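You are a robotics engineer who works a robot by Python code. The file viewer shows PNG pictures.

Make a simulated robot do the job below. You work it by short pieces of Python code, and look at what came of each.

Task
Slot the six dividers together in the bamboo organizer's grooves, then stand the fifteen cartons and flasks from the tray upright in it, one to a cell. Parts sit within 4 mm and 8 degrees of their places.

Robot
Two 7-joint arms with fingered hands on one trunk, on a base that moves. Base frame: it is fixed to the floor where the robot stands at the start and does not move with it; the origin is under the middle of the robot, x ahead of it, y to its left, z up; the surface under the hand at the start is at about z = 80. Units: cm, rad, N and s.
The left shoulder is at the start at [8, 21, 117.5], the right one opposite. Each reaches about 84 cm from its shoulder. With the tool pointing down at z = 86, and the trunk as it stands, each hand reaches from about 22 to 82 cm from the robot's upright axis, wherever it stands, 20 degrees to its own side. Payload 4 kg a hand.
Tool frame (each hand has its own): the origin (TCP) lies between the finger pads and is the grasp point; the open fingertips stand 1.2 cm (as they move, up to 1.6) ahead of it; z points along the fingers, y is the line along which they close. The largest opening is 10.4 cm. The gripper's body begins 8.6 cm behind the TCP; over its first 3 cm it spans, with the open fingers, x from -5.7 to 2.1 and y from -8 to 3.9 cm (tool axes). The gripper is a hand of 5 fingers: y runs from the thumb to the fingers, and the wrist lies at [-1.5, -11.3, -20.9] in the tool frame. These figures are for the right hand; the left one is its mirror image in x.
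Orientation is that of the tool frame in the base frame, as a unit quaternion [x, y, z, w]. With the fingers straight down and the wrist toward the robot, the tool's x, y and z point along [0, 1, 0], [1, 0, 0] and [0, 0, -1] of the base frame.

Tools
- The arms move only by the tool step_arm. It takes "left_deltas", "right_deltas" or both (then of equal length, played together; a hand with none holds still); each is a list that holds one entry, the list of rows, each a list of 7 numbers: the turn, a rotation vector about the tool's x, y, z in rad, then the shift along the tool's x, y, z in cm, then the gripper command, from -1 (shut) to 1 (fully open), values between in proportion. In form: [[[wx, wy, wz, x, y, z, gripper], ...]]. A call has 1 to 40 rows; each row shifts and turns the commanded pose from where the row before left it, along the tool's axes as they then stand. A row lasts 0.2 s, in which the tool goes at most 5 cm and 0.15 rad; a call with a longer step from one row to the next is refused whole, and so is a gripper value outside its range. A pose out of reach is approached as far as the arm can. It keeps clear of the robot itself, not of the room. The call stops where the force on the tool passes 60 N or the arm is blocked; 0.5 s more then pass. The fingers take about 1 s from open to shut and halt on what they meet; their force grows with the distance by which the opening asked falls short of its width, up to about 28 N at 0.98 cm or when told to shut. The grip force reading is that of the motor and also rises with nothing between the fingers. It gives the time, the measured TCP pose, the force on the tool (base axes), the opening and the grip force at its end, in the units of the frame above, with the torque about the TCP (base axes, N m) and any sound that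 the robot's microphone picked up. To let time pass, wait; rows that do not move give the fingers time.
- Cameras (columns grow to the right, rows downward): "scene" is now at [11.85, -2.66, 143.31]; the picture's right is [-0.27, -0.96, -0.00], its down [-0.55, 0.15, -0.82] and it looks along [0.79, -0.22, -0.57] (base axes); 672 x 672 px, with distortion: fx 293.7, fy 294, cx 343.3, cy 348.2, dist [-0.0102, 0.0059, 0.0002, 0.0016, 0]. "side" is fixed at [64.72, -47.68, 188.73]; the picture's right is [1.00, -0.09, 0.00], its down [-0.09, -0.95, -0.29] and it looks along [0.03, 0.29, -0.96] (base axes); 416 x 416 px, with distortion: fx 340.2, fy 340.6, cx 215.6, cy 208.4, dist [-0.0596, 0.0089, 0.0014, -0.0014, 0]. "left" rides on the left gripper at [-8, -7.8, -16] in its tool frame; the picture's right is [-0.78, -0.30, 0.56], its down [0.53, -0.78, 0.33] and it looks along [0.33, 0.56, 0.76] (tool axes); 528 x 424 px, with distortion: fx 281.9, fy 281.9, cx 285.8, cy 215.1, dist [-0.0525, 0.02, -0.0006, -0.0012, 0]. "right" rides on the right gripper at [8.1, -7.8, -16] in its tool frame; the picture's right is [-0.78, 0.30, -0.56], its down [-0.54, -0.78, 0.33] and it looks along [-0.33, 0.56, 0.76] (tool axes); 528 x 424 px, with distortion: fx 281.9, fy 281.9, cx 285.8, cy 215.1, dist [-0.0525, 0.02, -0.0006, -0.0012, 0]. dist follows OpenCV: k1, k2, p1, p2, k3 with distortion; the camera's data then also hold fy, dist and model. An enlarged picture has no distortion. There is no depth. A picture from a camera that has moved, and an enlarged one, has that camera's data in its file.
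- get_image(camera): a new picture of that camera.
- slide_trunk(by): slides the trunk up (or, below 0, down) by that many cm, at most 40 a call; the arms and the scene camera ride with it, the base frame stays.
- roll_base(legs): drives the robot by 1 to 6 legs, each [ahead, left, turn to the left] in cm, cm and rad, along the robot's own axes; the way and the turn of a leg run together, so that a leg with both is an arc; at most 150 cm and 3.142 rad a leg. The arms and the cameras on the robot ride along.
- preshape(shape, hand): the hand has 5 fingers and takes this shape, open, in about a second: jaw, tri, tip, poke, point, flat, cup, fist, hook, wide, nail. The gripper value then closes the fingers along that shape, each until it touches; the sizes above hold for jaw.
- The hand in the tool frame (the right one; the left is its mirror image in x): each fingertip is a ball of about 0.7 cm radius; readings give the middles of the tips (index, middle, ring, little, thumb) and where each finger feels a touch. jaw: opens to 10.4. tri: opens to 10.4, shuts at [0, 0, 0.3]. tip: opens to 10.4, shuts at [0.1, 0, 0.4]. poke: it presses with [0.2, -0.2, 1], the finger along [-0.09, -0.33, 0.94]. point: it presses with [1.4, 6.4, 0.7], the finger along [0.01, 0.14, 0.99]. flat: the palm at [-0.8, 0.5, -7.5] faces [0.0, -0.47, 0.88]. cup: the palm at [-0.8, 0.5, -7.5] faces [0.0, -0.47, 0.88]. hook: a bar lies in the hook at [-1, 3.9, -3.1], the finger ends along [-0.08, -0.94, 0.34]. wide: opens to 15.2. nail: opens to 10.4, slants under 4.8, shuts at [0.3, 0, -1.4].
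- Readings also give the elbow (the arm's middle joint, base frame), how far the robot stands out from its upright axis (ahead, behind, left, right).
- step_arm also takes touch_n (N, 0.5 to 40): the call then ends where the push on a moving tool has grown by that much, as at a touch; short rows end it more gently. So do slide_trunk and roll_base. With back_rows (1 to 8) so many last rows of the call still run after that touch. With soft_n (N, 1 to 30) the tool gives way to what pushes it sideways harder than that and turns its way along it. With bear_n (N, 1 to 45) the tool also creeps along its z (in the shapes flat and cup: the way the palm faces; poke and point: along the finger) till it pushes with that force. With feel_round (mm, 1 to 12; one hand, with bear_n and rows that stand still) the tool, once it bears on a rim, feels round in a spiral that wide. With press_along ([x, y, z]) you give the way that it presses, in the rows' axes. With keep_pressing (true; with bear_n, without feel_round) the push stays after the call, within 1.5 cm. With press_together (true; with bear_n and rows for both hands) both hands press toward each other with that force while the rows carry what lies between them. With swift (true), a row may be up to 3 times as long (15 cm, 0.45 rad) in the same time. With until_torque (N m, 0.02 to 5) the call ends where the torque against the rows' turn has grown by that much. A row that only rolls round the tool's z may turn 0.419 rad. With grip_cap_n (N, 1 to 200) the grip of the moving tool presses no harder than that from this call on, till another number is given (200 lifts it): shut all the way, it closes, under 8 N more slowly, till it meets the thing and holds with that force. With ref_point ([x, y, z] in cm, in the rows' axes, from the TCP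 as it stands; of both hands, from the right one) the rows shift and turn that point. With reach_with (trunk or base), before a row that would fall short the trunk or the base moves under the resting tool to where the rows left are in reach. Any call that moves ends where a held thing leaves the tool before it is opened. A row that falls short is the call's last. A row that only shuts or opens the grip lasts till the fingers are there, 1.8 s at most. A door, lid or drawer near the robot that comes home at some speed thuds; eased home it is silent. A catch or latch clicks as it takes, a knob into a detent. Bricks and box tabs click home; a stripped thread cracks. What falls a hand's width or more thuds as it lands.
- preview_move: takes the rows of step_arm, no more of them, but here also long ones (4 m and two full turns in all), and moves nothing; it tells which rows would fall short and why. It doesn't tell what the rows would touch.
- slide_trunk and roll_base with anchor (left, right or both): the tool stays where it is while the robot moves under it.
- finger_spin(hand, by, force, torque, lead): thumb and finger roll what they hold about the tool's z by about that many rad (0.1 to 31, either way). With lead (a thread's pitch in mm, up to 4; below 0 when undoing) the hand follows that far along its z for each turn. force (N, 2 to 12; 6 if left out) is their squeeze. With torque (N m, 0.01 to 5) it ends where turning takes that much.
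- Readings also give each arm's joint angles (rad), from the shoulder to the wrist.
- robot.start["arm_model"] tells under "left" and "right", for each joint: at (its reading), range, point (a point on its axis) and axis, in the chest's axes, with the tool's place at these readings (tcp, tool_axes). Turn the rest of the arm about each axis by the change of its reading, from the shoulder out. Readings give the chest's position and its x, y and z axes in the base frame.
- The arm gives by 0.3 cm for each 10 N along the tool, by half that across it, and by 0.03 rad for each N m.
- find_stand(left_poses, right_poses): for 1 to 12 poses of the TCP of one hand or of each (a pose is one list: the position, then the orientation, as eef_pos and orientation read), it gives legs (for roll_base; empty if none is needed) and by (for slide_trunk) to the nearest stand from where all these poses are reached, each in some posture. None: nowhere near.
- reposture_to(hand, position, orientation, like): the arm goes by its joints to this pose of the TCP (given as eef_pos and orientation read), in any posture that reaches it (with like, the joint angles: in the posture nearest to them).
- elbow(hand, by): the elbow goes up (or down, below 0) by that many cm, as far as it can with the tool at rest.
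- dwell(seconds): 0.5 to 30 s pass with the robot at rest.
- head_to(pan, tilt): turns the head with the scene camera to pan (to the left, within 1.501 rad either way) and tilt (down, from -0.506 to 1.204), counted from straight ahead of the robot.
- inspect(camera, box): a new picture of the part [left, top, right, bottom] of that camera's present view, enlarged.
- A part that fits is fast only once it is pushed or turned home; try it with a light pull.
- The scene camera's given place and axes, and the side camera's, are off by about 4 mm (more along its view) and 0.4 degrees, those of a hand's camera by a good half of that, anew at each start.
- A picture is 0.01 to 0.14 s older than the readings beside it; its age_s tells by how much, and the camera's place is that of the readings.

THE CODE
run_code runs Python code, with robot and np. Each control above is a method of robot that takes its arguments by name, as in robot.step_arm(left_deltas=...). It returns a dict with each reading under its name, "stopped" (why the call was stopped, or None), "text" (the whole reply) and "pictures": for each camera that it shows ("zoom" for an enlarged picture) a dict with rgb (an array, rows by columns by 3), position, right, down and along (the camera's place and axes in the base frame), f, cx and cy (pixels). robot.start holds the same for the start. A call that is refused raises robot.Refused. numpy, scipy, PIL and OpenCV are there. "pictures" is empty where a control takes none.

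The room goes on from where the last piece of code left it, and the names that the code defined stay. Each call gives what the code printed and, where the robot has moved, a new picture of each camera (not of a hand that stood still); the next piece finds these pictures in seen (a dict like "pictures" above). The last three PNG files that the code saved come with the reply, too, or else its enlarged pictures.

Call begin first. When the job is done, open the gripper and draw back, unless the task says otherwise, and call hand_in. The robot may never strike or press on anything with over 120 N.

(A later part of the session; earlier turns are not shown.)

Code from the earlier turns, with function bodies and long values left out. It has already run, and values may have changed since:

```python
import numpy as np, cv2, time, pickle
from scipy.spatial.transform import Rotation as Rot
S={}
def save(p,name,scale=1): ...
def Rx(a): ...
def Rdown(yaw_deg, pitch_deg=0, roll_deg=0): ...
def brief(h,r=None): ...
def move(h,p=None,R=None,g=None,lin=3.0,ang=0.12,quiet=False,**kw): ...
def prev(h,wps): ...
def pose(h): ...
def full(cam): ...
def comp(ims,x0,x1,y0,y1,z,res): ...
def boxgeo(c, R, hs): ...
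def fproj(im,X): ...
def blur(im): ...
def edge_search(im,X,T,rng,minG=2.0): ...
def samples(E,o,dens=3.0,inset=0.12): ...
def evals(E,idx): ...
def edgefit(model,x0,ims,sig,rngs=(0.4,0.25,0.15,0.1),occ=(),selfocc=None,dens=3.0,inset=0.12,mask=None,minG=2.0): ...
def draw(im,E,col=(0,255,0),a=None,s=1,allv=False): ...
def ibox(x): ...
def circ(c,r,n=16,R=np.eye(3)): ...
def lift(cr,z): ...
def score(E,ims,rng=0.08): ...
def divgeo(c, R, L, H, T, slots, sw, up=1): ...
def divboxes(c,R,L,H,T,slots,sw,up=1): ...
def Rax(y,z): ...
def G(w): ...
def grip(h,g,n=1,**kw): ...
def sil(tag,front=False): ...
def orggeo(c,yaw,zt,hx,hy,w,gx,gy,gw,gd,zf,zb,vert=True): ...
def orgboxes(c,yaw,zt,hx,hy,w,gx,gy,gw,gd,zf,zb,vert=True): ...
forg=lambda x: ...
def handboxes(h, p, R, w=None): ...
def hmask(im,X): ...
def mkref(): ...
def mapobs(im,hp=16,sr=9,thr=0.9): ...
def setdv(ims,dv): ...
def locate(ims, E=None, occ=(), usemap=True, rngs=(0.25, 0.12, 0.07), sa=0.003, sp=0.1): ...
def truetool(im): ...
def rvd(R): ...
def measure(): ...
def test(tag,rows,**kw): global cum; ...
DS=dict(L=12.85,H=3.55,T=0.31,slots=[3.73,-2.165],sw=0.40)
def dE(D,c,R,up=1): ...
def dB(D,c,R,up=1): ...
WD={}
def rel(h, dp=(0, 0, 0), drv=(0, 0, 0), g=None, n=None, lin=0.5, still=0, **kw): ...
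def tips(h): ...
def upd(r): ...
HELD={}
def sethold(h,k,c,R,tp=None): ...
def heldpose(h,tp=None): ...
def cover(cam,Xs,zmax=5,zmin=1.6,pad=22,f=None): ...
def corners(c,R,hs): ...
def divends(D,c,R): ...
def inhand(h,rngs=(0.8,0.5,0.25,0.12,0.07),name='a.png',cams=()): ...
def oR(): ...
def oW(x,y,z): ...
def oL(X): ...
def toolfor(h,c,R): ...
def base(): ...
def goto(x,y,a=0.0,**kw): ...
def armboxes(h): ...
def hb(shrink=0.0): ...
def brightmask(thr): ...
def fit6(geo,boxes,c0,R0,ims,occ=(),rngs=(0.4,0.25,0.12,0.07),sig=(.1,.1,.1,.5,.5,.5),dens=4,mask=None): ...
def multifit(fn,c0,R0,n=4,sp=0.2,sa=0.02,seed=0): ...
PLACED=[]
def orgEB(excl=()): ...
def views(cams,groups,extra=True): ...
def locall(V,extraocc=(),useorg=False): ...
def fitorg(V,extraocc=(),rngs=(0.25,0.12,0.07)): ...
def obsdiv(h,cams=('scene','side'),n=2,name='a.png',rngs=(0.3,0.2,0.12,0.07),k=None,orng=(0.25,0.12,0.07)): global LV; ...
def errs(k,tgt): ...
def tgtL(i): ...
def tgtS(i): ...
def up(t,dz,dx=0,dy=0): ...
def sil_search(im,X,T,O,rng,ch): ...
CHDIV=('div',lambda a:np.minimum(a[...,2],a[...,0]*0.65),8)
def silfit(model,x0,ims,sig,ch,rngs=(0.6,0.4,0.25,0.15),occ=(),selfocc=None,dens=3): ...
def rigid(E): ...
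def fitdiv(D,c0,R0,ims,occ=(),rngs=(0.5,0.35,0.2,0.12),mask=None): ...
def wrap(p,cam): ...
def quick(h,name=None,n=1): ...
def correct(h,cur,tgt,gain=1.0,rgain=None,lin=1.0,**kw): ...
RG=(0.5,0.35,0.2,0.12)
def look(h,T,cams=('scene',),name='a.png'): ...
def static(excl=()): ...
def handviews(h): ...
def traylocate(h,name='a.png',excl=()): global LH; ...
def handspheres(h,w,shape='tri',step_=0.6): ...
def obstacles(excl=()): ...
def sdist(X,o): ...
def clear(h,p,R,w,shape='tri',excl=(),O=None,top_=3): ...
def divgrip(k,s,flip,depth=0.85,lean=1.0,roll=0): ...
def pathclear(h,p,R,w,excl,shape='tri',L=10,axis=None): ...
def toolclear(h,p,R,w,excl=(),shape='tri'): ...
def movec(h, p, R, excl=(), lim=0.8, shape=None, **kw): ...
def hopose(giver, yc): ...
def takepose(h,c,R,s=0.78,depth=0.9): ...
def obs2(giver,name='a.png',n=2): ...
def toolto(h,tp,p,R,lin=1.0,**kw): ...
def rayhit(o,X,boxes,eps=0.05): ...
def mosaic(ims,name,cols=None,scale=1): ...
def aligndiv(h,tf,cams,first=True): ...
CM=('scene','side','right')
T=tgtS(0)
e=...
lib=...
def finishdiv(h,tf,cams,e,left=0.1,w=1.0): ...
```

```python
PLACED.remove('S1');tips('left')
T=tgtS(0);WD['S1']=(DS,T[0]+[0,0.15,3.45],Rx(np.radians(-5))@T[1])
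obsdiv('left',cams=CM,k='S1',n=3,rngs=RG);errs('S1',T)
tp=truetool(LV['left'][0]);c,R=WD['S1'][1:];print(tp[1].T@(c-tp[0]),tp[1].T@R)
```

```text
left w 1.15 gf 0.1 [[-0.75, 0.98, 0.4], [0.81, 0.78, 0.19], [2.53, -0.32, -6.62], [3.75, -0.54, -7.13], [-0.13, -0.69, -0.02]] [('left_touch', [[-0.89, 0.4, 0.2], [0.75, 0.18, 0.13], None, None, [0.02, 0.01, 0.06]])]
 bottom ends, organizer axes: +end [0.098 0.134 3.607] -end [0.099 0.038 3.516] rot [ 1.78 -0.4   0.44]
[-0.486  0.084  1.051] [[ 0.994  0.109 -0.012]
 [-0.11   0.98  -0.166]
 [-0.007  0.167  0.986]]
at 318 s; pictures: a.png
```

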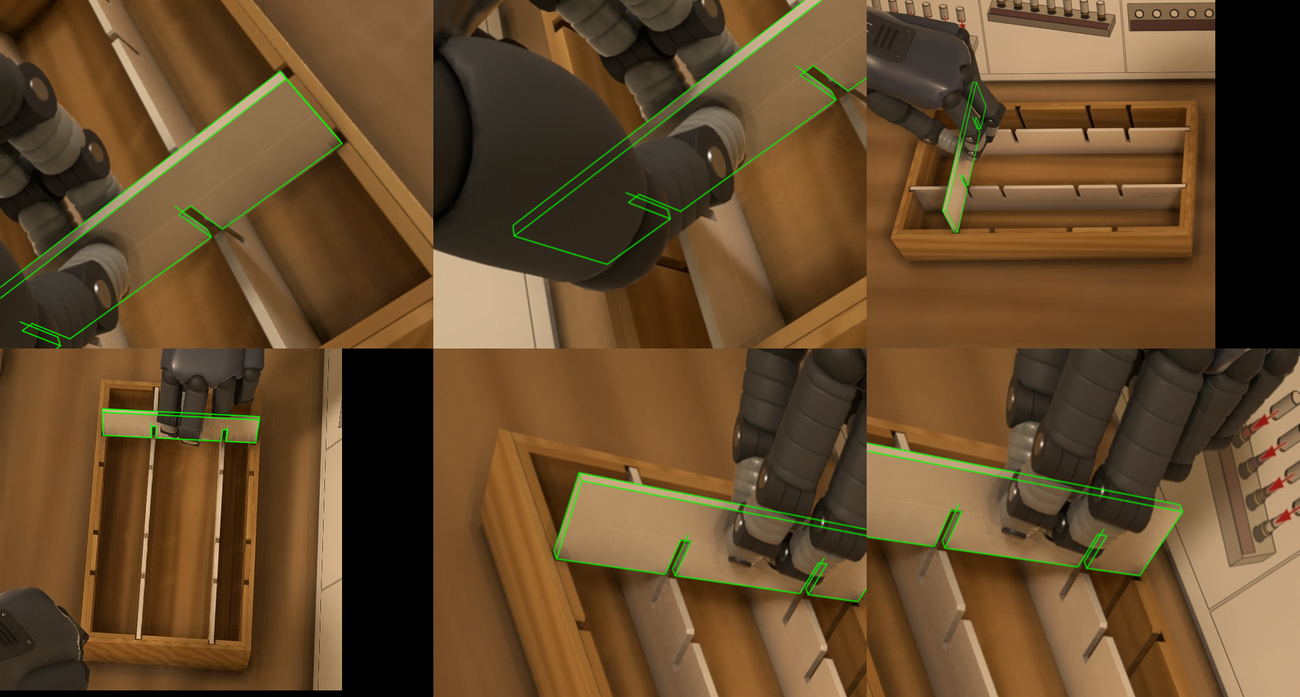

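```python
lib=r'''
def touching(h):
    t=S.get(h+'_touch');return t is not None and any(x is not None for x in t)
def release(h,w,wmax=None):
    wmax=w+1.2 if wmax is None else wmax
    while True:
        grip(h,G(w),3);tips(h)
        if not touching(h) or w>=wmax: break
        w+=0.45
    if touching(h): raise RuntimeError('still touching')
def finishdiv(h,tf,cams,e,left=0.1):
    k=HELD[h][0]
    r=rel(h,[0,0,-e[:,2].min()+left],n=1,touch_n=4);brief(h)
    release(h,S[h+'_gripper_width']+0.95)
    r=rel(h,[0,0,3.5],lin=1.2);brief(h)
    del HELD[h];WD[k]=(WD[k][0],*tf());PLACED.append(k)
    obsdiv(h,cams=cams,k=k,n=1,rngs=RG);return errs(k,tf())
def enterdiv(h,tf,cams):
    k=HELD[h][0]
    correct(h,WD[k][1:],up(tf(),3.1),0.7,0.7,touch_n=4);brief(h)
    e,rv=look(h,tf(),cams)
    if e[:,2].max()>3.35: raise RuntimeError('not entered')
    for dz in(0.9,0.9):
        r=rel(h,[0,0,-dz],n=1,touch_n=4);brief(h)
        if r['stopped']: break
    e,rv=look(h,tf(),cams)
    if e[:,2].max()>1.65: raise RuntimeError('not crossed')
    return e
'''
open('lib28.py','w').write(lib); exec(lib)
sethold('left','S1',c,R,tp)
grip('left',-1,2);tips('left')
rel('left',[0,0,0.4],n=1)
tf=lambda:tgtS(0)
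if aligndiv('left',tf,CM):
    e=enterdiv('left',tf,CM)
    finishdiv('left',tf,CM,e)
```

```text
left w 0.51 gf 28.0 [[-0.99, 0.79, 0.31], [0.6, 0.63, 0.18], [2.47, -0.53, -6.41], [3.73, -0.68, -6.89], [-0.19, -0.38, -0.08]] [('left_touch', [[-0.85, 0.33, 0.23], [0.48, 0.12, 0.24], None, None, [-0.17, -0.05, 0.12]])]
 in hand [-0.49   0.071  1.089] slip [-0.004 -0.013  0.038] [ 2.97  0.85 -1.12] fit 659 711 0.009
 bottom ends, organizer axes: +end [0.181 0.279 4.061] -end [ 0.191 -0.072  3.716] rot [ 4.67 -1.47  1.63]
 in hand [-0.473  0.072  1.097] slip [0.017 0.001 0.009] [-0.01  0.05  0.29] fit 687 781 0.012
 bottom ends, organizer axes: +end [0.061 0.042 4.539] -end [0.061 0.051 4.525] rot [ 0.05 -0.06 -0.04]
 in hand [-0.463  0.067  1.08 ] slip [ 0.01  -0.005 -0.018] [-0.17  0.03  0.02] fit 676 781 0.013
 bottom ends, organizer axes: +end [-0.097 -0.014  3.809] -end [-0.097 -0.02   3.824] rot [-0.11  0.07  0.03]
 in hand [-0.474  0.074  1.093] slip [-0.01   0.007  0.014] [-0.01  0.07 -0.05] fit 669 766 0.01
 bottom ends, organizer axes: +end [0.003 0.033 3.897] -end [0.003 0.027 3.896] rot [-0.03 -0.01  0.03]
aligned
left p [72.381 31.376 87.18 ] yaw -96.4 z [-0.025 -0.214 -0.977] F [-0.3, -1.3, -0.1] w 0.72 gf 28.1 stop stopped in row 1 (left hand): the force on the tool changed by as much as was asked; the commanded pose now lies on the row's line, as far along as the tool got 
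 in hand [-0.286  0.167  1.024] slip [ 0.188  0.094 -0.069] [-0.14  1.63 -7.27] fit 633 713 0.015
 bottom ends, organizer axes: +end [0.105 0.658 3.624] -end [ 0.215 -1.025  3.626] rot [-0.25 -0.01  7.53]
Traceback (most recent call last):
  File "code72", line 37, in <module>
    e=enterdiv('left',tf,CM)
RuntimeError: not entered
at 322 s; pictures: scene, left, side, a.png
```

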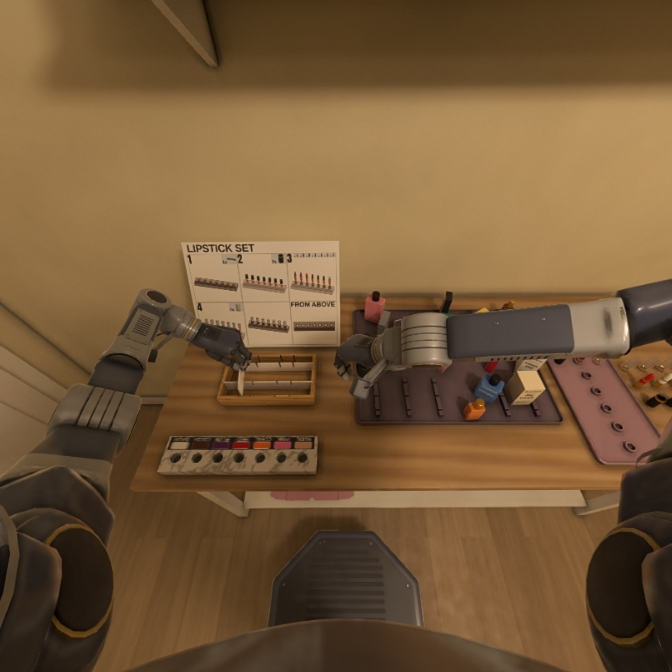

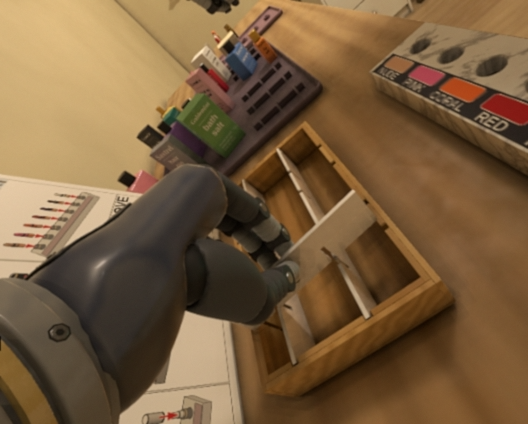

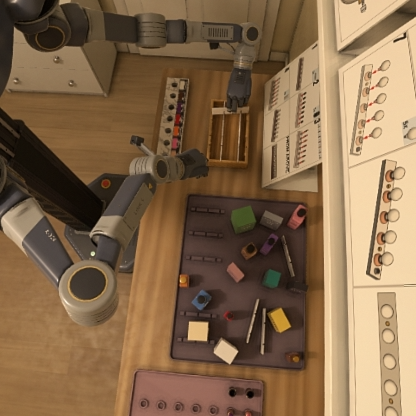

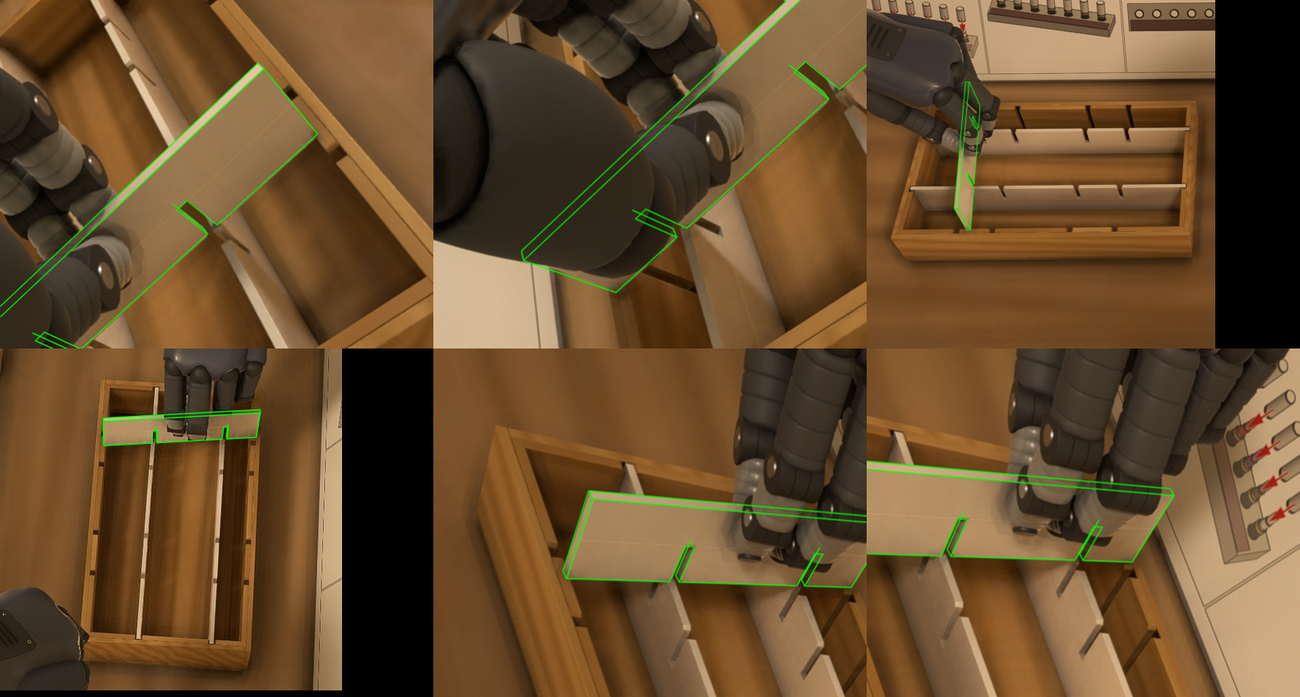

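```python
lib=r'''
def insertdiv(h,tf,cams,first=True):
    k=HELD[h][0]
    for tr in range(4):
        if not aligndiv(h,tf,cams,first): raise RuntimeError('no alignment')
        correct(h,WD[k][1:],up(tf(),3.1),0.7,0.7,touch_n=3);brief(h)
        e,rv=look(h,tf(),cams)
        if e[:,2].max()<3.35: break
        print('not entered, again');rel(h,[0,0,0.7],n=1);first=True
    else: raise RuntimeError('not entered')
    for dz in(0.9,0.9):
        r=rel(h,[0,0,-dz],n=1,touch_n=4);brief(h)
        if r['stopped']: break
    e,rv=look(h,tf(),cams)
    if e[:,2].max()>1.65: raise RuntimeError('not crossed')
    return e
'''
open('lib29.py','w').write(lib); exec(lib)
rel('left',[0,0,0.7],n=1)
e=insertdiv('left',tf,CM)
finishdiv('left',tf,CM,e)
```

```text
in hand [-0.343  0.132  1.09 ] slip [-0.056 -0.035  0.066] [ 0.63 -0.5   3.85] fit 617 758 0.012
 bottom ends, organizer axes: +end [0.119 0.314 4.365] -end [ 0.145 -0.493  4.23 ] rot [ 0.4  -0.59  3.6 ]
 in hand [-0.441  0.091  1.076] slip [-0.098 -0.041 -0.014] [-0.12 -1.44  3.42] fit 676 791 0.011
 bottom ends, organizer axes: +end [-0.028 -0.438  4.378] -end [-0.     0.4    4.506] rot [-0.31  0.58 -3.74]
 in hand [-0.421  0.01   1.074] slip [ 0.02  -0.081 -0.002] [ 1.11 -1.48  6.04] fit 719 810 0.015
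 bottom ends, organizer axes: +end [-0.025 -0.493  4.511] -end [0.047 0.873 4.513] rot [ 1.39 -0.07 -6.1 ]
 in hand [-0.465 -0.022  1.05 ] slip [-0.045 -0.031 -0.024] [-0.01 -0.86  3.72] fit 743 830 0.01
 bottom ends, organizer axes: +end [-0.081 -0.471  4.509] -end [-0.052  0.378  4.538] rot [-0.26  0.13 -3.79]
 in hand [-0.303  0.018  1.103] slip [0.163 0.04  0.053] [ 0.73  1.02 -2.48] fit 700 798 0.01
 bottom ends, organizer axes: +end [0.157 0.356 4.593] -end [ 0.17  -0.184  4.444] rot [ 1.   -0.64  2.41]
 in hand [-0.394 -0.039  1.005] slip [-0.092 -0.057 -0.098] [-0.36 -0.82  1.54] fit 656 825 0.017
 bottom ends, organizer axes: +end [-0.102 -0.154  4.465] -end [-0.098  0.119  4.554] rot [-0.6   0.4  -1.22]
 in hand [-0.409  0.033  1.134] slip [-0.014  0.072  0.129] [ 0.04  0.49 -2.29] fit 691 798 0.012
 bottom ends, organizer axes: +end [0.007 0.17  3.914] -end [ 0.015 -0.289  3.931] rot [0.08 0.08 2.05]
 in hand [-0.346  0.046  1.119] slip [ 0.062  0.013 -0.015] [-0.48  2.12 -3.07] fit 691 769 0.012
 bottom ends, organizer axes: +end [0.03  0.397 4.541] -end [ 0.058 -0.412  4.284] rot [-0.48 -1.16  3.61]
 in hand [-0.325  0.036  1.1  ] slip [ 0.021 -0.01  -0.019] [-0.02 -0.02  0.03] fit 688 782 0.011
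 bottom ends, organizer axes: +end [0.044 0.026 4.513] -end [0.044 0.012 4.471] rot [-0.06 -0.19  0.06]
Traceback (most recent call last):
  File "code73", line 21, in <module>
    e=insertdiv('left',tf,CM)
RuntimeError: no alignment
at 329 s; pictures: scene, left, side, a.png
```

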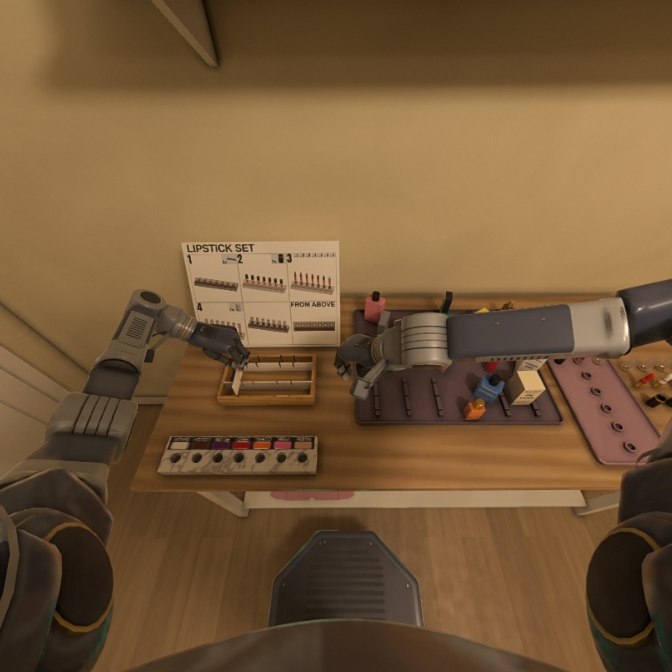

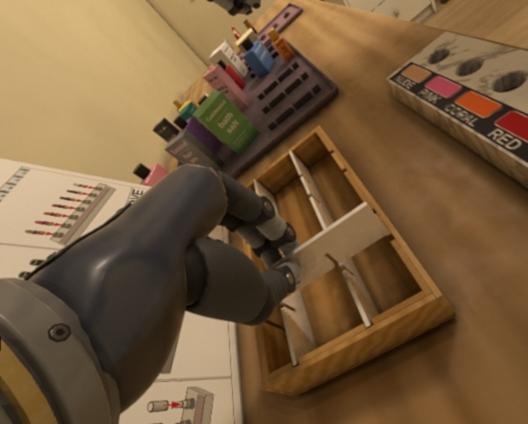

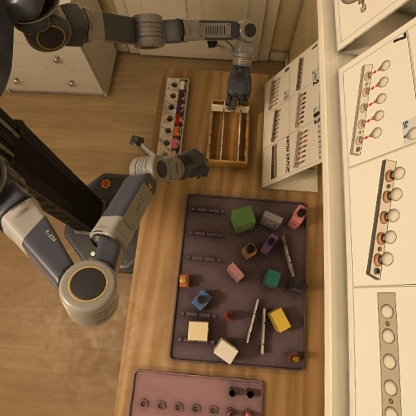

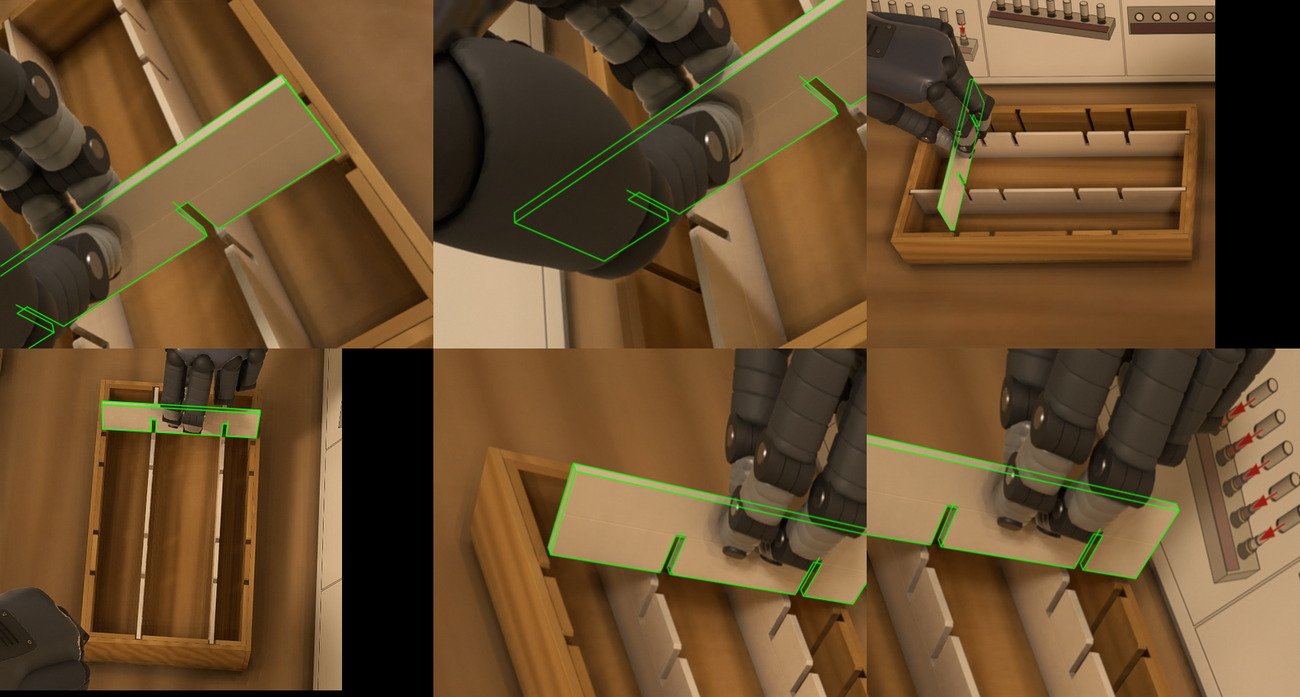

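```python
lib=r'''
def insertdiv(h,tf,cams,first=True,nmax=14):
    k=HELD[h][0];D=WD[k][0];ax=0 if D is DS else 1
    e,rv=look(h,tf(),cams) if first else errs(k,tf())
    for it in range(nmax):
        if np.linalg.norm(rv)>14: raise RuntimeError('large turn')
        good=np.abs(e[:,1-ax]).max()<0.1 and np.abs(e[:,ax]).max()<0.1 and np.abs(rv).max()<1.0 and e[:,2].max()<4.7
        if e[:,2].max()<3.35: break
        if e[:,2].min()<3.68 and not (np.abs(e[:,1-ax]).max()<0.16 and np.abs(e[:,ax]).max()<0.14):
            print('on the rim, lifting');rel(h,[0,0,4.2-e[:,2].min()],n=1)
        elif good or e[:,2].min()<3.68:
            correct(h,WD[k][1:],up(tf(),3.1),0.8,0.8,lin=2,touch_n=3);brief(h)
        else:
            big=np.linalg.norm(rv)>2.5
            correct(h,WD[k][1:],up(tf(),4.3 if big else 4.0),1.0,1.0,lin=2)
        e,rv=look(h,tf(),cams)
    if e[:,2].max()>=3.35: raise RuntimeError('not entered')
    for dz in(0.9,0.9):
        r=rel(h,[0,0,-dz],n=1,touch_n=4);brief(h)
        if r['stopped']: break
    e,rv=look(h,tf(),cams)
    if e[:,2].max()>1.65: raise RuntimeError('not crossed')
    return e
'''
open('lib29.py','w').write(lib); exec(lib)
e=insertdiv('left',tf,CM,first=False)
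finishdiv('left',tf,CM,e)
```

```text
bottom ends, organizer axes: +end [0.057 0.03  4.513] -end [0.057 0.021 4.471] rot [-0.06 -0.19  0.04]
left p [72.226 31.45  86.67 ] yaw -93.0 z [-0.029 -0.239 -0.971] F [1.5, -0.3, 2.1] w 0.56 gf 27.7 stop None 
 in hand [-0.384  0.022  1.009] slip [-0.059 -0.014 -0.091] [-0.28 -2.6  -0.89] fit 618 709 0.014
 bottom ends, organizer axes: +end [-0.068  0.009  2.924] -end [-0.053 -0.058  3.538] rot [-0.22  2.74  0.31]
left p [72.067 31.544 86.41 ] yaw -93.9 z [-0.001 -0.231 -0.973] F [-1.3, -0.4, -0.7] w 0.56 gf 28.2 stop None 
 in hand [-0.366  0.057  1.094] slip [0.018 0.035 0.085] [-0.4   2.92 -0.02] fit 565 640 0.013
 bottom ends, organizer axes: +end [0.008 0.039 3.169] -end [ 0.017 -0.07   2.709] rot [-0.4  -2.06  0.48]
left p [72.175 31.512 85.59 ] yaw -93.9 z [-0.001 -0.231 -0.973] F [0.7, -0.4, -1.1] w 0.56 gf 28.1 stop None 
left p [72.154 31.63  84.75 ] yaw -93.9 z [ 0.001 -0.231 -0.973] F [1.1, 0.2, -0.6] w 0.56 gf 27.9 stop None 
 in hand [-0.374  0.054  1.069] slip [-0.008 -0.004 -0.026] [-0.13 -1.42 -0.22] fit 421 444 0.01
 bottom ends, organizer axes: +end [-0.04   0.039  1.259] -end [-0.038 -0.058  1.102] rot [-0.48 -0.7   0.43]
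left p [71.995 31.551 83.64 ] yaw -93.9 z [-0.001 -0.231 -0.973] F [1.5, -1.3, -0.4] w 0.56 gf 27.7 stop None 
left w 1.57 gf 0.0 [[-0.9, 1.42, 0.37], [1.02, 1.44, 0.42], [2.51, -0.59, -5.63], [3.7, -0.77, -6.23], [-0.01, -1.46, 0.19]] []
left p [72.139 31.597 87.13 ] yaw -93.6 z [ 0.001 -0.231 -0.973] F [-0.6, 0.7, -0.6] w 1.39 gf 0.0 stop None 
organizer at [71.978 24.361  0.87 ] moved [-0.028  0.01   0.139] 1805 2293
 bottom ends, organizer axes: +end [-0.036 -0.031  0.062] -end [-0.036 -0.044  0.053] rot [-0.23 -0.04  0.06]
at 336 s; pictures: scene, left, side, a.png
```

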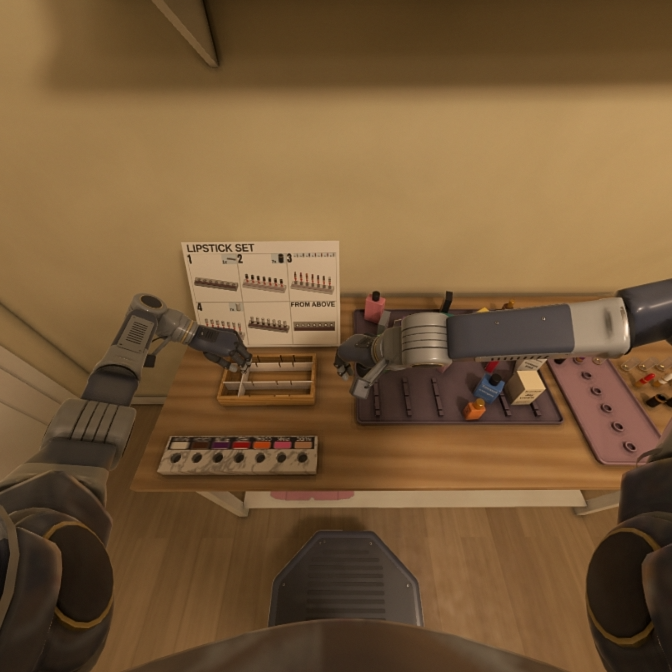

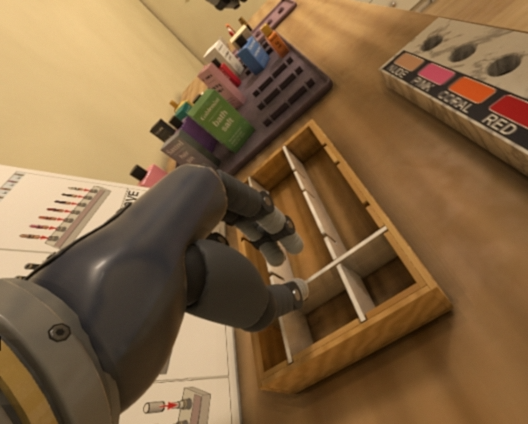

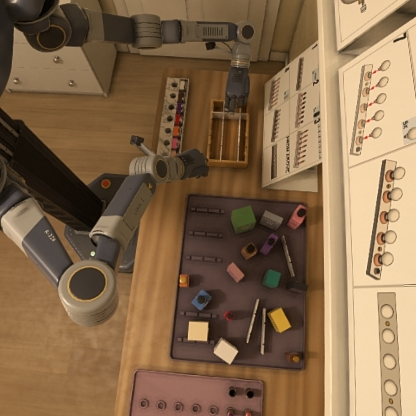

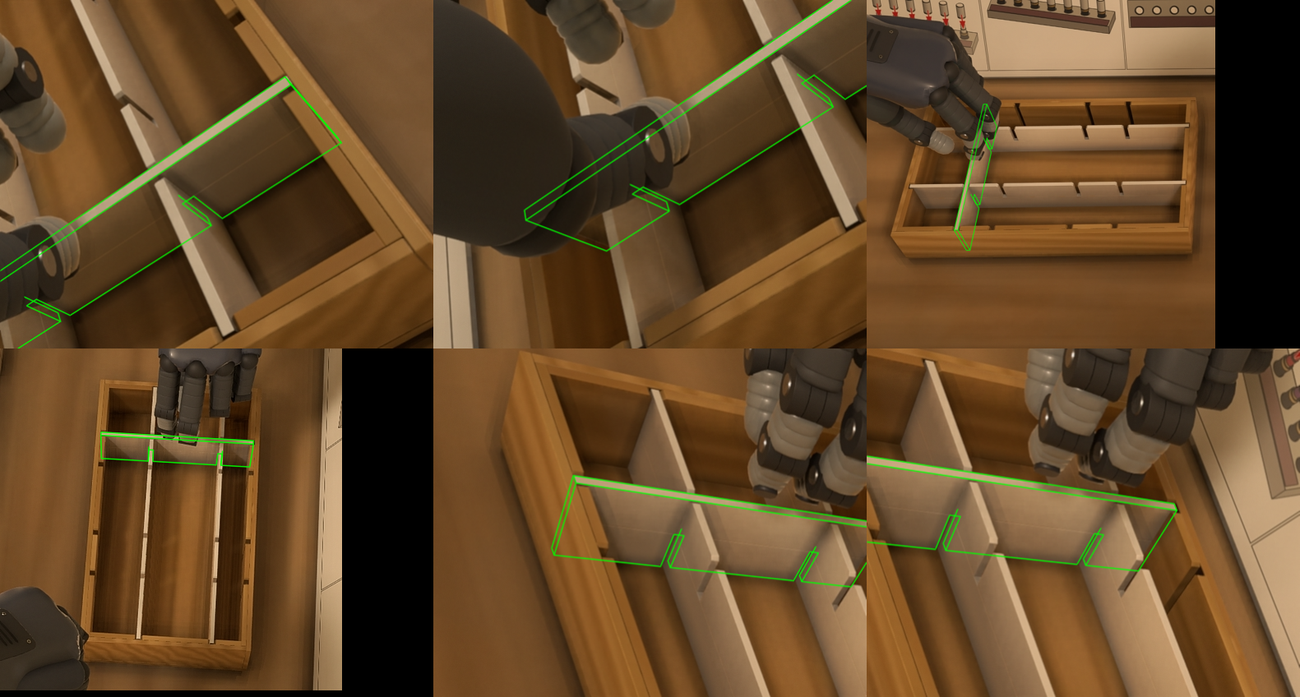

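```python
lib=r'''
def refit_tray(ims,keys,rngs=(0.25,0.12,0.07)):
    for k in keys:
        if k in WD:
            D,c,R=WD[k];c2,R2,inf=fitdiv(D,c,R,ims,occ=hb()+static((k,))[1],rngs=(0.25,0.15))
            print(' ',k,'shift',c2-c,rvd(R2@R.T).round(1),inf['inl'],inf['n'])
def hoverdiv(h,k,s,flip,w=1.5,depth=0.9):
    p,R=divgrip(k,s,flip,depth=depth);print('clear',pathclear(h,p,R,w,(k,)))
    if abs(S[h+'_gripper_width']-w)>0.35: grip(h,G(w),2)
    print(prev(h,[(p+[0,0,14],R),(p,R)])['text'][:70])
    movec(h,p+[0,0,14],R,quiet=True)
    movec(h,p+[0,0,2.7],R,excl=(k,),lim=0.3,lin=2,quiet=True)
    tips(h);tp=traylocate(h);print('to go',p-tp[0],rvd(R@tp[1].T))
    return tp,p,R
def pickdiv(h,k,tp,p,R):
    toolto(h,tp,p+[0,0,2.2],R,lin=2)
    r=rel(h,[0,0,-2.2],n=2,touch_n=3);brief(h)
    if r['stopped']: raise RuntimeError(r['stopped'])
    grip(h,-1,2);tips(h)
    sethold(h,k,*WD[k][1:],(p,R))
    rel(h,[0,0,4.5],n=2);tips(h);quick(h,'a.png',n=2)
'''
open('lib30.py','w').write(lib); exec(lib)
movec('left',[64,36,102],Rdown(-60),quiet=True)
movec('right',[60,-14,101],Rdown(10),quiet=True)
goto(20,-12)
HV=hoverdiv('right','S3',5.1,1)
```

```text
base [ 19.784 -11.997  -0.007] None
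clear (1.48, 'brown', 'middle')
every row is in reach
right fingertips at the last pose, as now bent (
right w 1.54 gf 0.1 [[0.92, 1.44, 0.41], [-0.95, 1.48, 0.38], [-2.49, -0.82, -5.48], [-3.53, -0.8, -6.25], [-0.02, -1.56, 0.3]] []
 true tool [ 86.682 -45.235  86.259] yaw -0.36 z [ 0.006 -0.007 -1.   ] dv [-0.074 -0.071 -0.032] {'nmap': 0, 'nedge': 1236, 'med': 0.0116, 'sd': array([0.007, 0.005, 0.016])}
to go [ 0.167 -0.074 -2.679] [0.399 0.328 0.111]
at 349 s; pictures: scene, right, left, side, a.png
```

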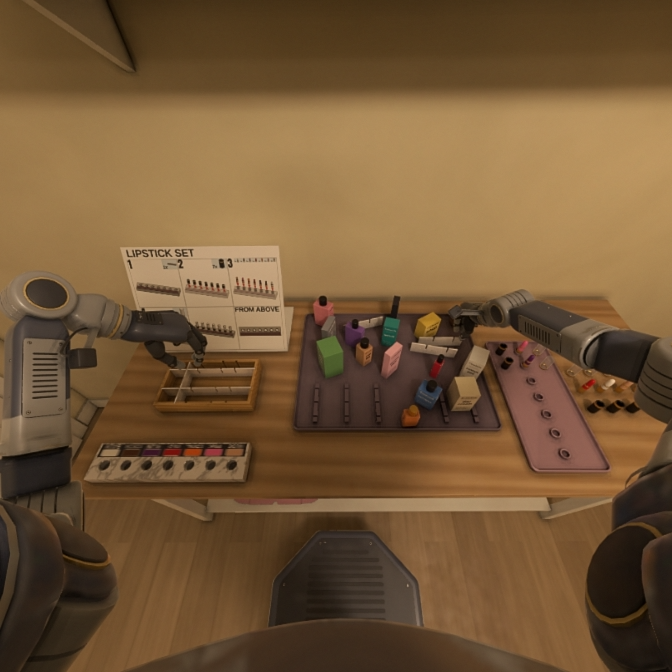

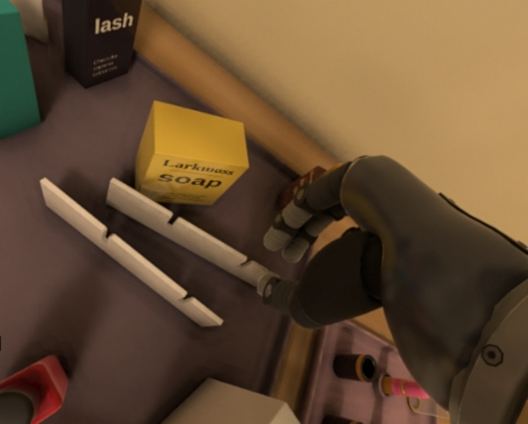

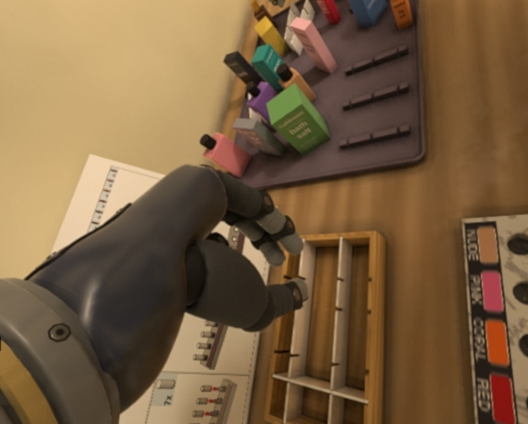

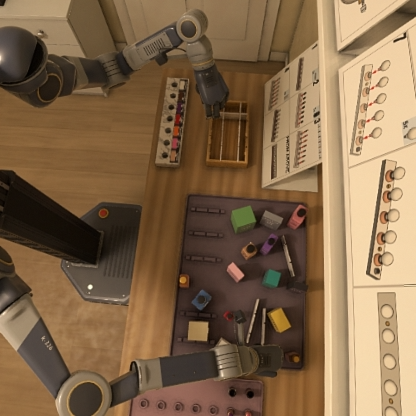

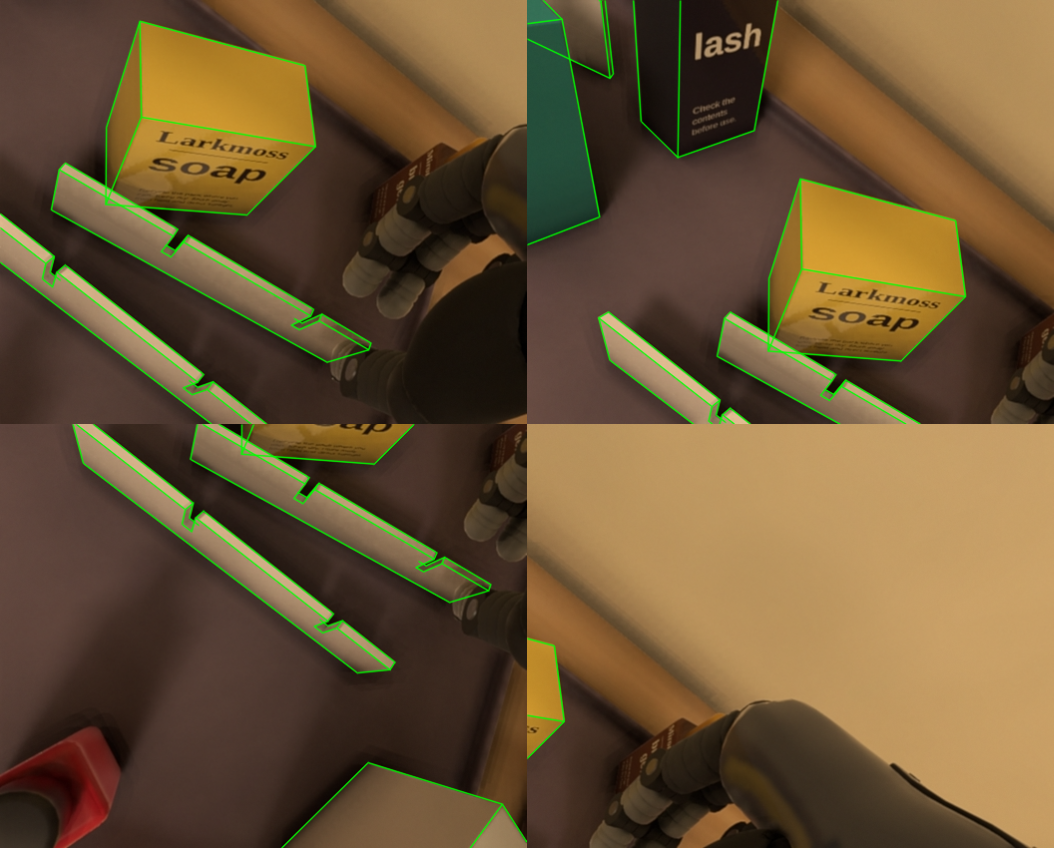

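```python
pickdiv('right','S3',*HV)
```

```text
right p [ 87.079 -45.185  83.53 ] yaw 0.0 z [ 0.002  0.006 -1.   ] F [-0.3, -0.5, 0.0] w 1.54 gf 0.0 stop None 
right w 0.02 gf 27.4 [[1.24, 0.42, 0.3], [-0.79, 0.52, 0.35], [-2.54, -0.71, -5.92], [-3.65, -0.8, -6.48], [0.17, -0.66, 0.3]] [('right_touch', [[1.1, 0.08, 0.31], [-0.79, 0.09, 0.4], None, None, [0.16, -0.25, 0.29]])]
right w 0.02 gf 28.3 [[1.37, 0.46, 0.31], [-0.8, 0.54, 0.48], [-2.48, -0.6, -6.45], [-3.67, -0.57, -6.92], [0.03, -0.61, 0.27]] [('right_touch', [[1.29, -0.07, 0.23], [-0.77, 0.15, 0.43], None, None, [0.09, -0.19, 0.29]])]
 in hand c [ 5.04  -0.337  1.012] yaw 3.27 tilt 1.60 lean 4.92 275 281 gf 28.3
at 353 s; pictures: scene, right, side, a.png
```

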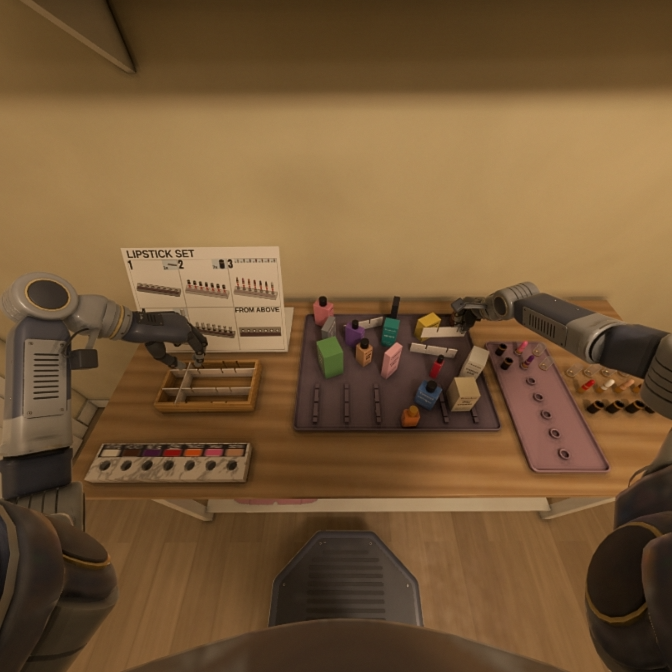

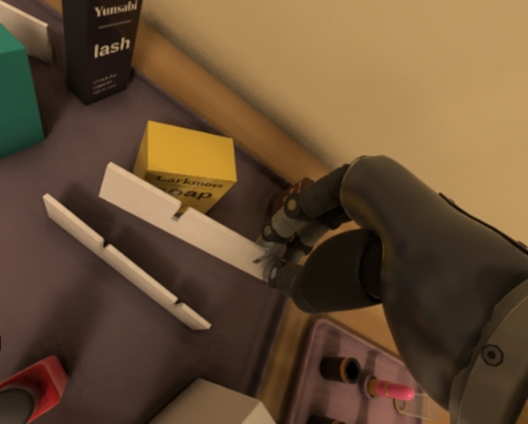

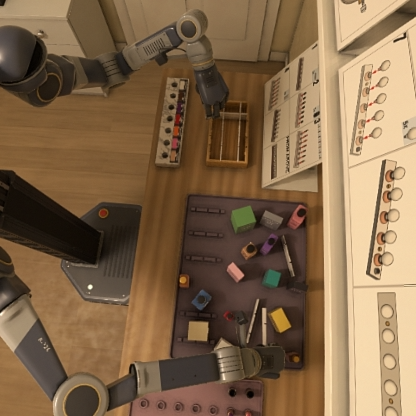

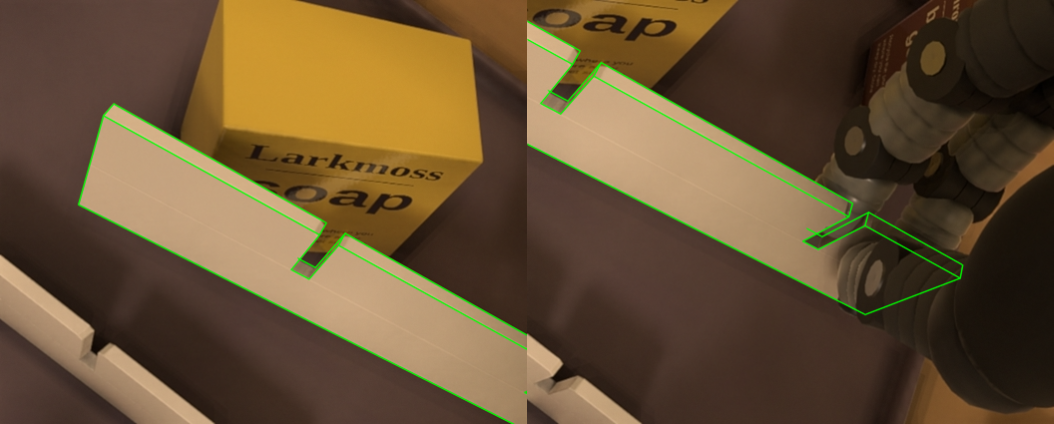

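```python
lib=r'''
OTHER={'left':'right','right':'left'}
def handover1(giver,yc):
    tk=OTHER[giver];HO=hopose(giver,yc);sg=1 if giver=='right' else -1
    p,R=toolfor(giver,*HO);pt,Rt=takepose(tk,*HO)
    grip(tk,G(2.0),2)
    movec(tk,pt+[0,13*sg,2],Rt,quiet=True)
    movec(giver,p,R,lin=2,ang=0.1,quiet=True)
    c,R,TP=obs2(giver);tips(giver)
    p,Rl=takepose(tk,c,R)
    toolto(tk,TP[tk],p-Rl[:,2]*2.8,Rl,lin=2.5)
    c,R,TP=obs2(giver)
    p,Rl=takepose(tk,c,R);print('to go',Rl.T@(p-TP[tk][0]),rvd(Rl@TP[tk][1].T));tips(tk)
    return TP,p,Rl
def handover2(giver,TP,p,Rl):
    tk=OTHER[giver];k=HELD[giver][0]
    r=toolto(tk,TP[tk],p,Rl,lin=1.5,touch_n=3);brief(tk)
    if r['stopped']: raise RuntimeError(r['stopped'])
    grip(tk,-1,2);tips(tk);brief(tk)
    t=S.get(tk+'_touch')
    c,R,TP=obs2(giver);sethold(tk,k,c,R,TP[tk]);print(HELD[tk][1])
    if t is None or t[4] is None or t[0] is None or t[1] is None or HELD[tk][1][2]>1.45: raise RuntimeError('poor hold')
    release(giver,2.2);del HELD[giver]
    p,R=pose(giver);move(giver,p-R[:,2]*8,R,lin=2,quiet=True)
    tips(tk);quick(tk)
'''
open('lib31.py','w').write(lib); exec(lib)
rel('right',[-1,0,11],lin=2.5)
movec('right',[64,-28,101],Rdown(10),lin=2.5,quiet=True)
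goto(18,4)
HH=handover1('right',2.0)
```

```text
base [18.1    4.288  0.008] None
 in hand c [4.947 0.225 1.239] yaw -3.11 tilt -0.66 lean 4.54 535 598
right w 0.02 gf 28.1 [[0.86, 0.64, 0.38], [-0.8, 0.5, 0.33], [-2.62, -0.33, -6.49], [-3.67, -0.57, -6.92], [0.11, -0.64, 0.3]] [('right_touch', [[0.91, 0.23, 0.37], [-0.83, 0.06, 0.37], None, None, [0.05, -0.22, 0.31]])]
 in hand c [4.954 0.227 1.233] yaw -3.10 tilt -0.64 lean 5.34 389 472
to go [-0.125 -0.308  2.797] [0.39  0.145 0.575]
left w 1.81 gf 0.1 [[-0.94, 1.71, 0.41], [0.88, 1.68, 0.36], [2.51, -0.59, -5.63], [3.73, -0.84, -6.26], [0.06, -1.83, 0.26]] []
at 371 s; pictures: scene, right, left, side, a.png
```

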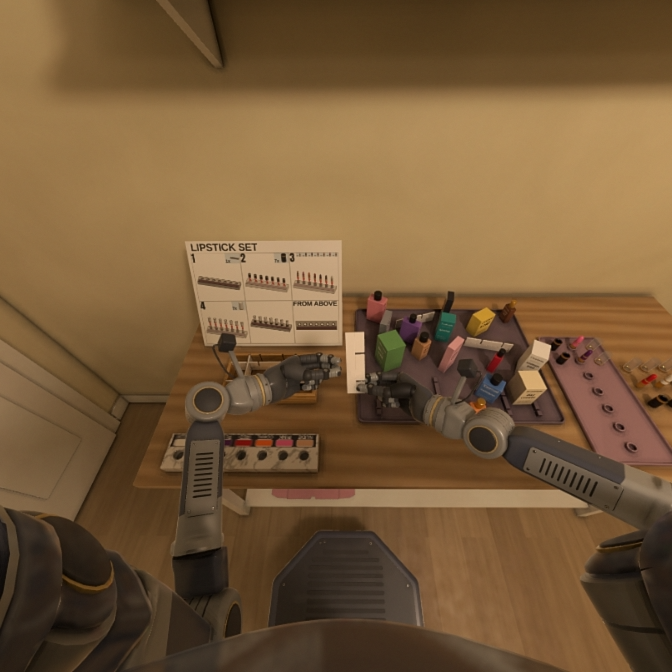

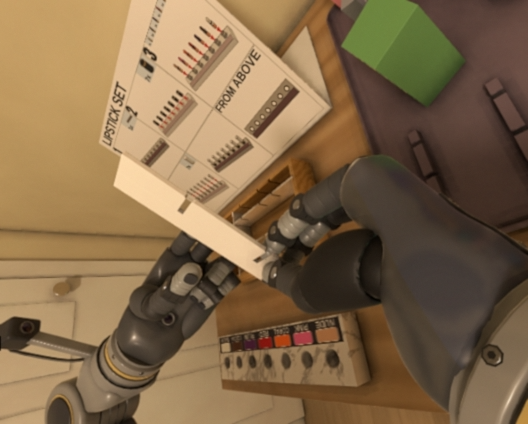

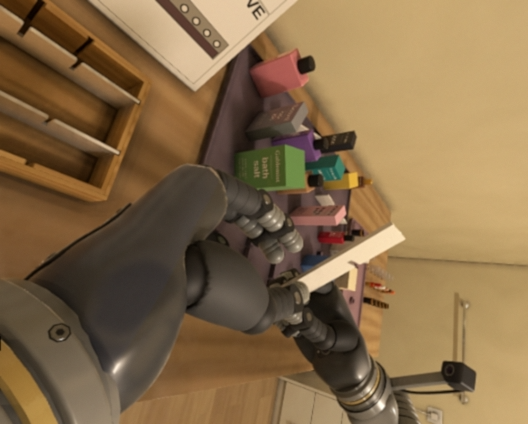

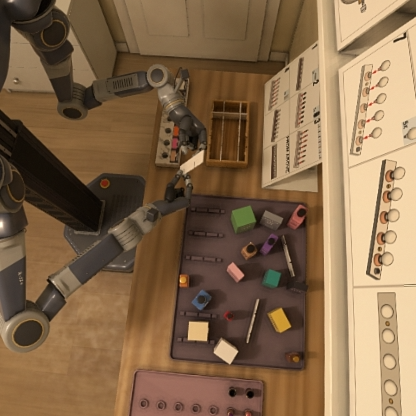

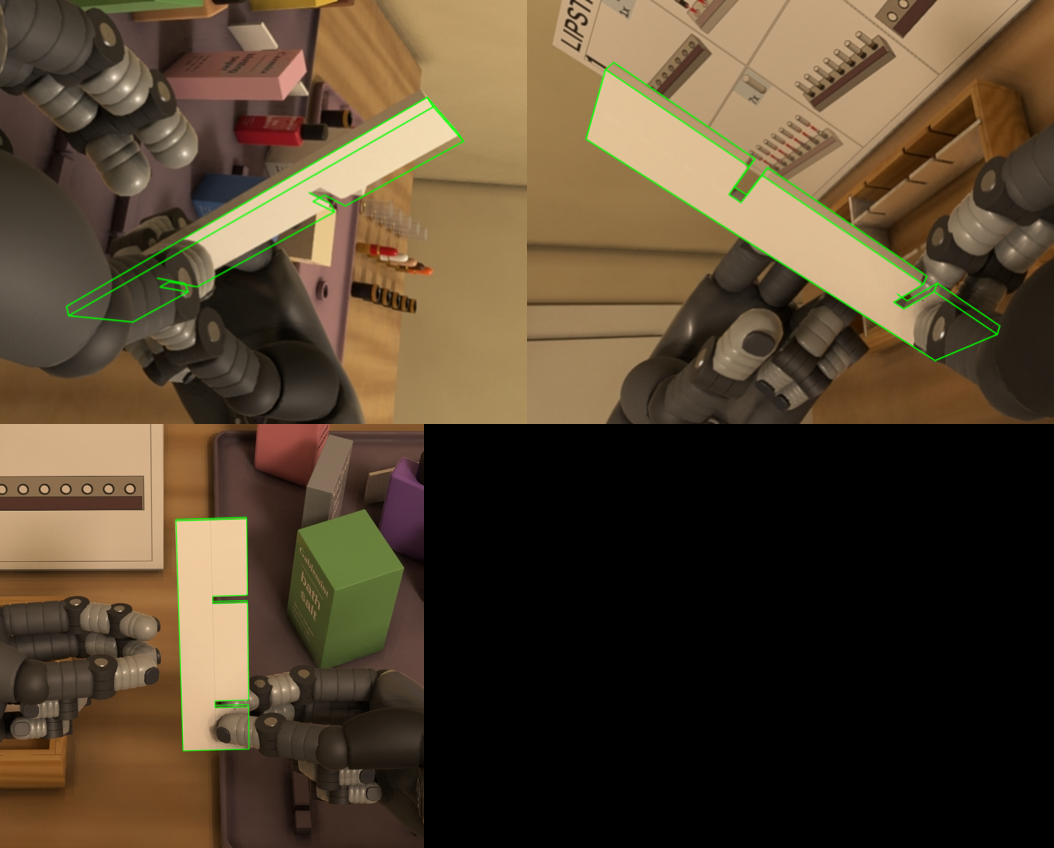

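```python
lib=r'''
def takerfit(tk,k,name='a.png'):
    D,c,R=WD[k];f=full(tk);im=cover(tk,np.vstack(divends(D,c,R)),f=f,pad=25,zmax=6)
    c0,R0_=c,R
    geo=rigid(dE(D,np.zeros(3),np.eye(3)));ff=lambda x:(c0+x[3:],Rot.from_rotvec(x[:3]).as_matrix()@R0_)
    x=silfit(lambda x:geo(*ff(x)),np.zeros(6),[im],[.003]*3+[.12]*3,CHDIV,(0.4,0.3,0.2),hb(0.5),lambda x:dB(D,*ff(x)))
    c,R,inf=fit6(geo,lambda c,R:dB(D,c,R),*ff(x),[im],hb(0.5),rngs=(0.1,0.07),sig=[.003]*3+[.06]*3,mask=brightmask(75))
    tp=truetool(im);p,Rl=takepose(tk,c,R);print('taker to go',Rl.T@(p-tp[0]),rvd(Rl@tp[1].T),inf['inl'],inf['n'])
    if name: mosaic([draw(im,dE(D,c,R))],name)
    return {tk:tp},p,Rl
'''
open('lib32.py','w').write(lib); exec(lib)
HH=takerfit('left','S3','b.png')
handover2('right',*HH)
```

```text
taker to go [-0.128 -0.061  2.755] [0.287 0.165 0.395] 119 155
left p [ 61.883   3.672 101.95 ] yaw 0.4 z [ 0.022 -0.999  0.024] F [0.1, -0.2, -0.4] w 1.81 gf 0.0 stop None 
left w 0.0 gf 28.1 [[-1.14, 0.47, 0.45], [0.76, 0.57, 0.28], [2.56, -0.66, -5.77], [3.5, -0.77, -6.39], [-0.14, -0.62, 0.35]] [('left_touch', [[-1.1, 0.13, 0.49], [0.68, 0.11, 0.3], None, None, [-0.08, -0.21, 0.26]])]
left p [ 61.833   3.663 101.94 ] yaw 0.3 z [ 0.021 -0.999  0.025] F [-1.0, -0.4, 0.4] w 0.0 gf 28.1 stop None 
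 in hand c [4.983 0.185 1.168] yaw -2.31 tilt 0.41 lean 4.86 390 458
[-0.943 -0.125  1.398]
right w 2.41 gf 0.0 [[0.8, 1.86, 0.37], [-0.9, 1.79, 0.42], [-2.51, -0.71, -5.48], [-3.62, -0.76, -6.12], [0.0, -1.85, 0.33]] []
left w 0.0 gf 27.7 [[-0.91, 0.51, 0.56], [0.83, 0.66, 0.37], [2.43, -0.44, -6.67], [3.68, -0.55, -7.01], [0.05, -0.55, 0.31]] [('left_touch', [[-0.8, 0.07, 0.31], [0.86, 0.21, 0.29], None, None, [0.01, -0.1, 0.22]])]
 in hand c [-0.769 -0.157  1.567] yaw 2.33 tilt -2.92 lean 1.02 131 144 gf 27.7
at 378 s; pictures: scene, right, left, side, b.png, a.png
```

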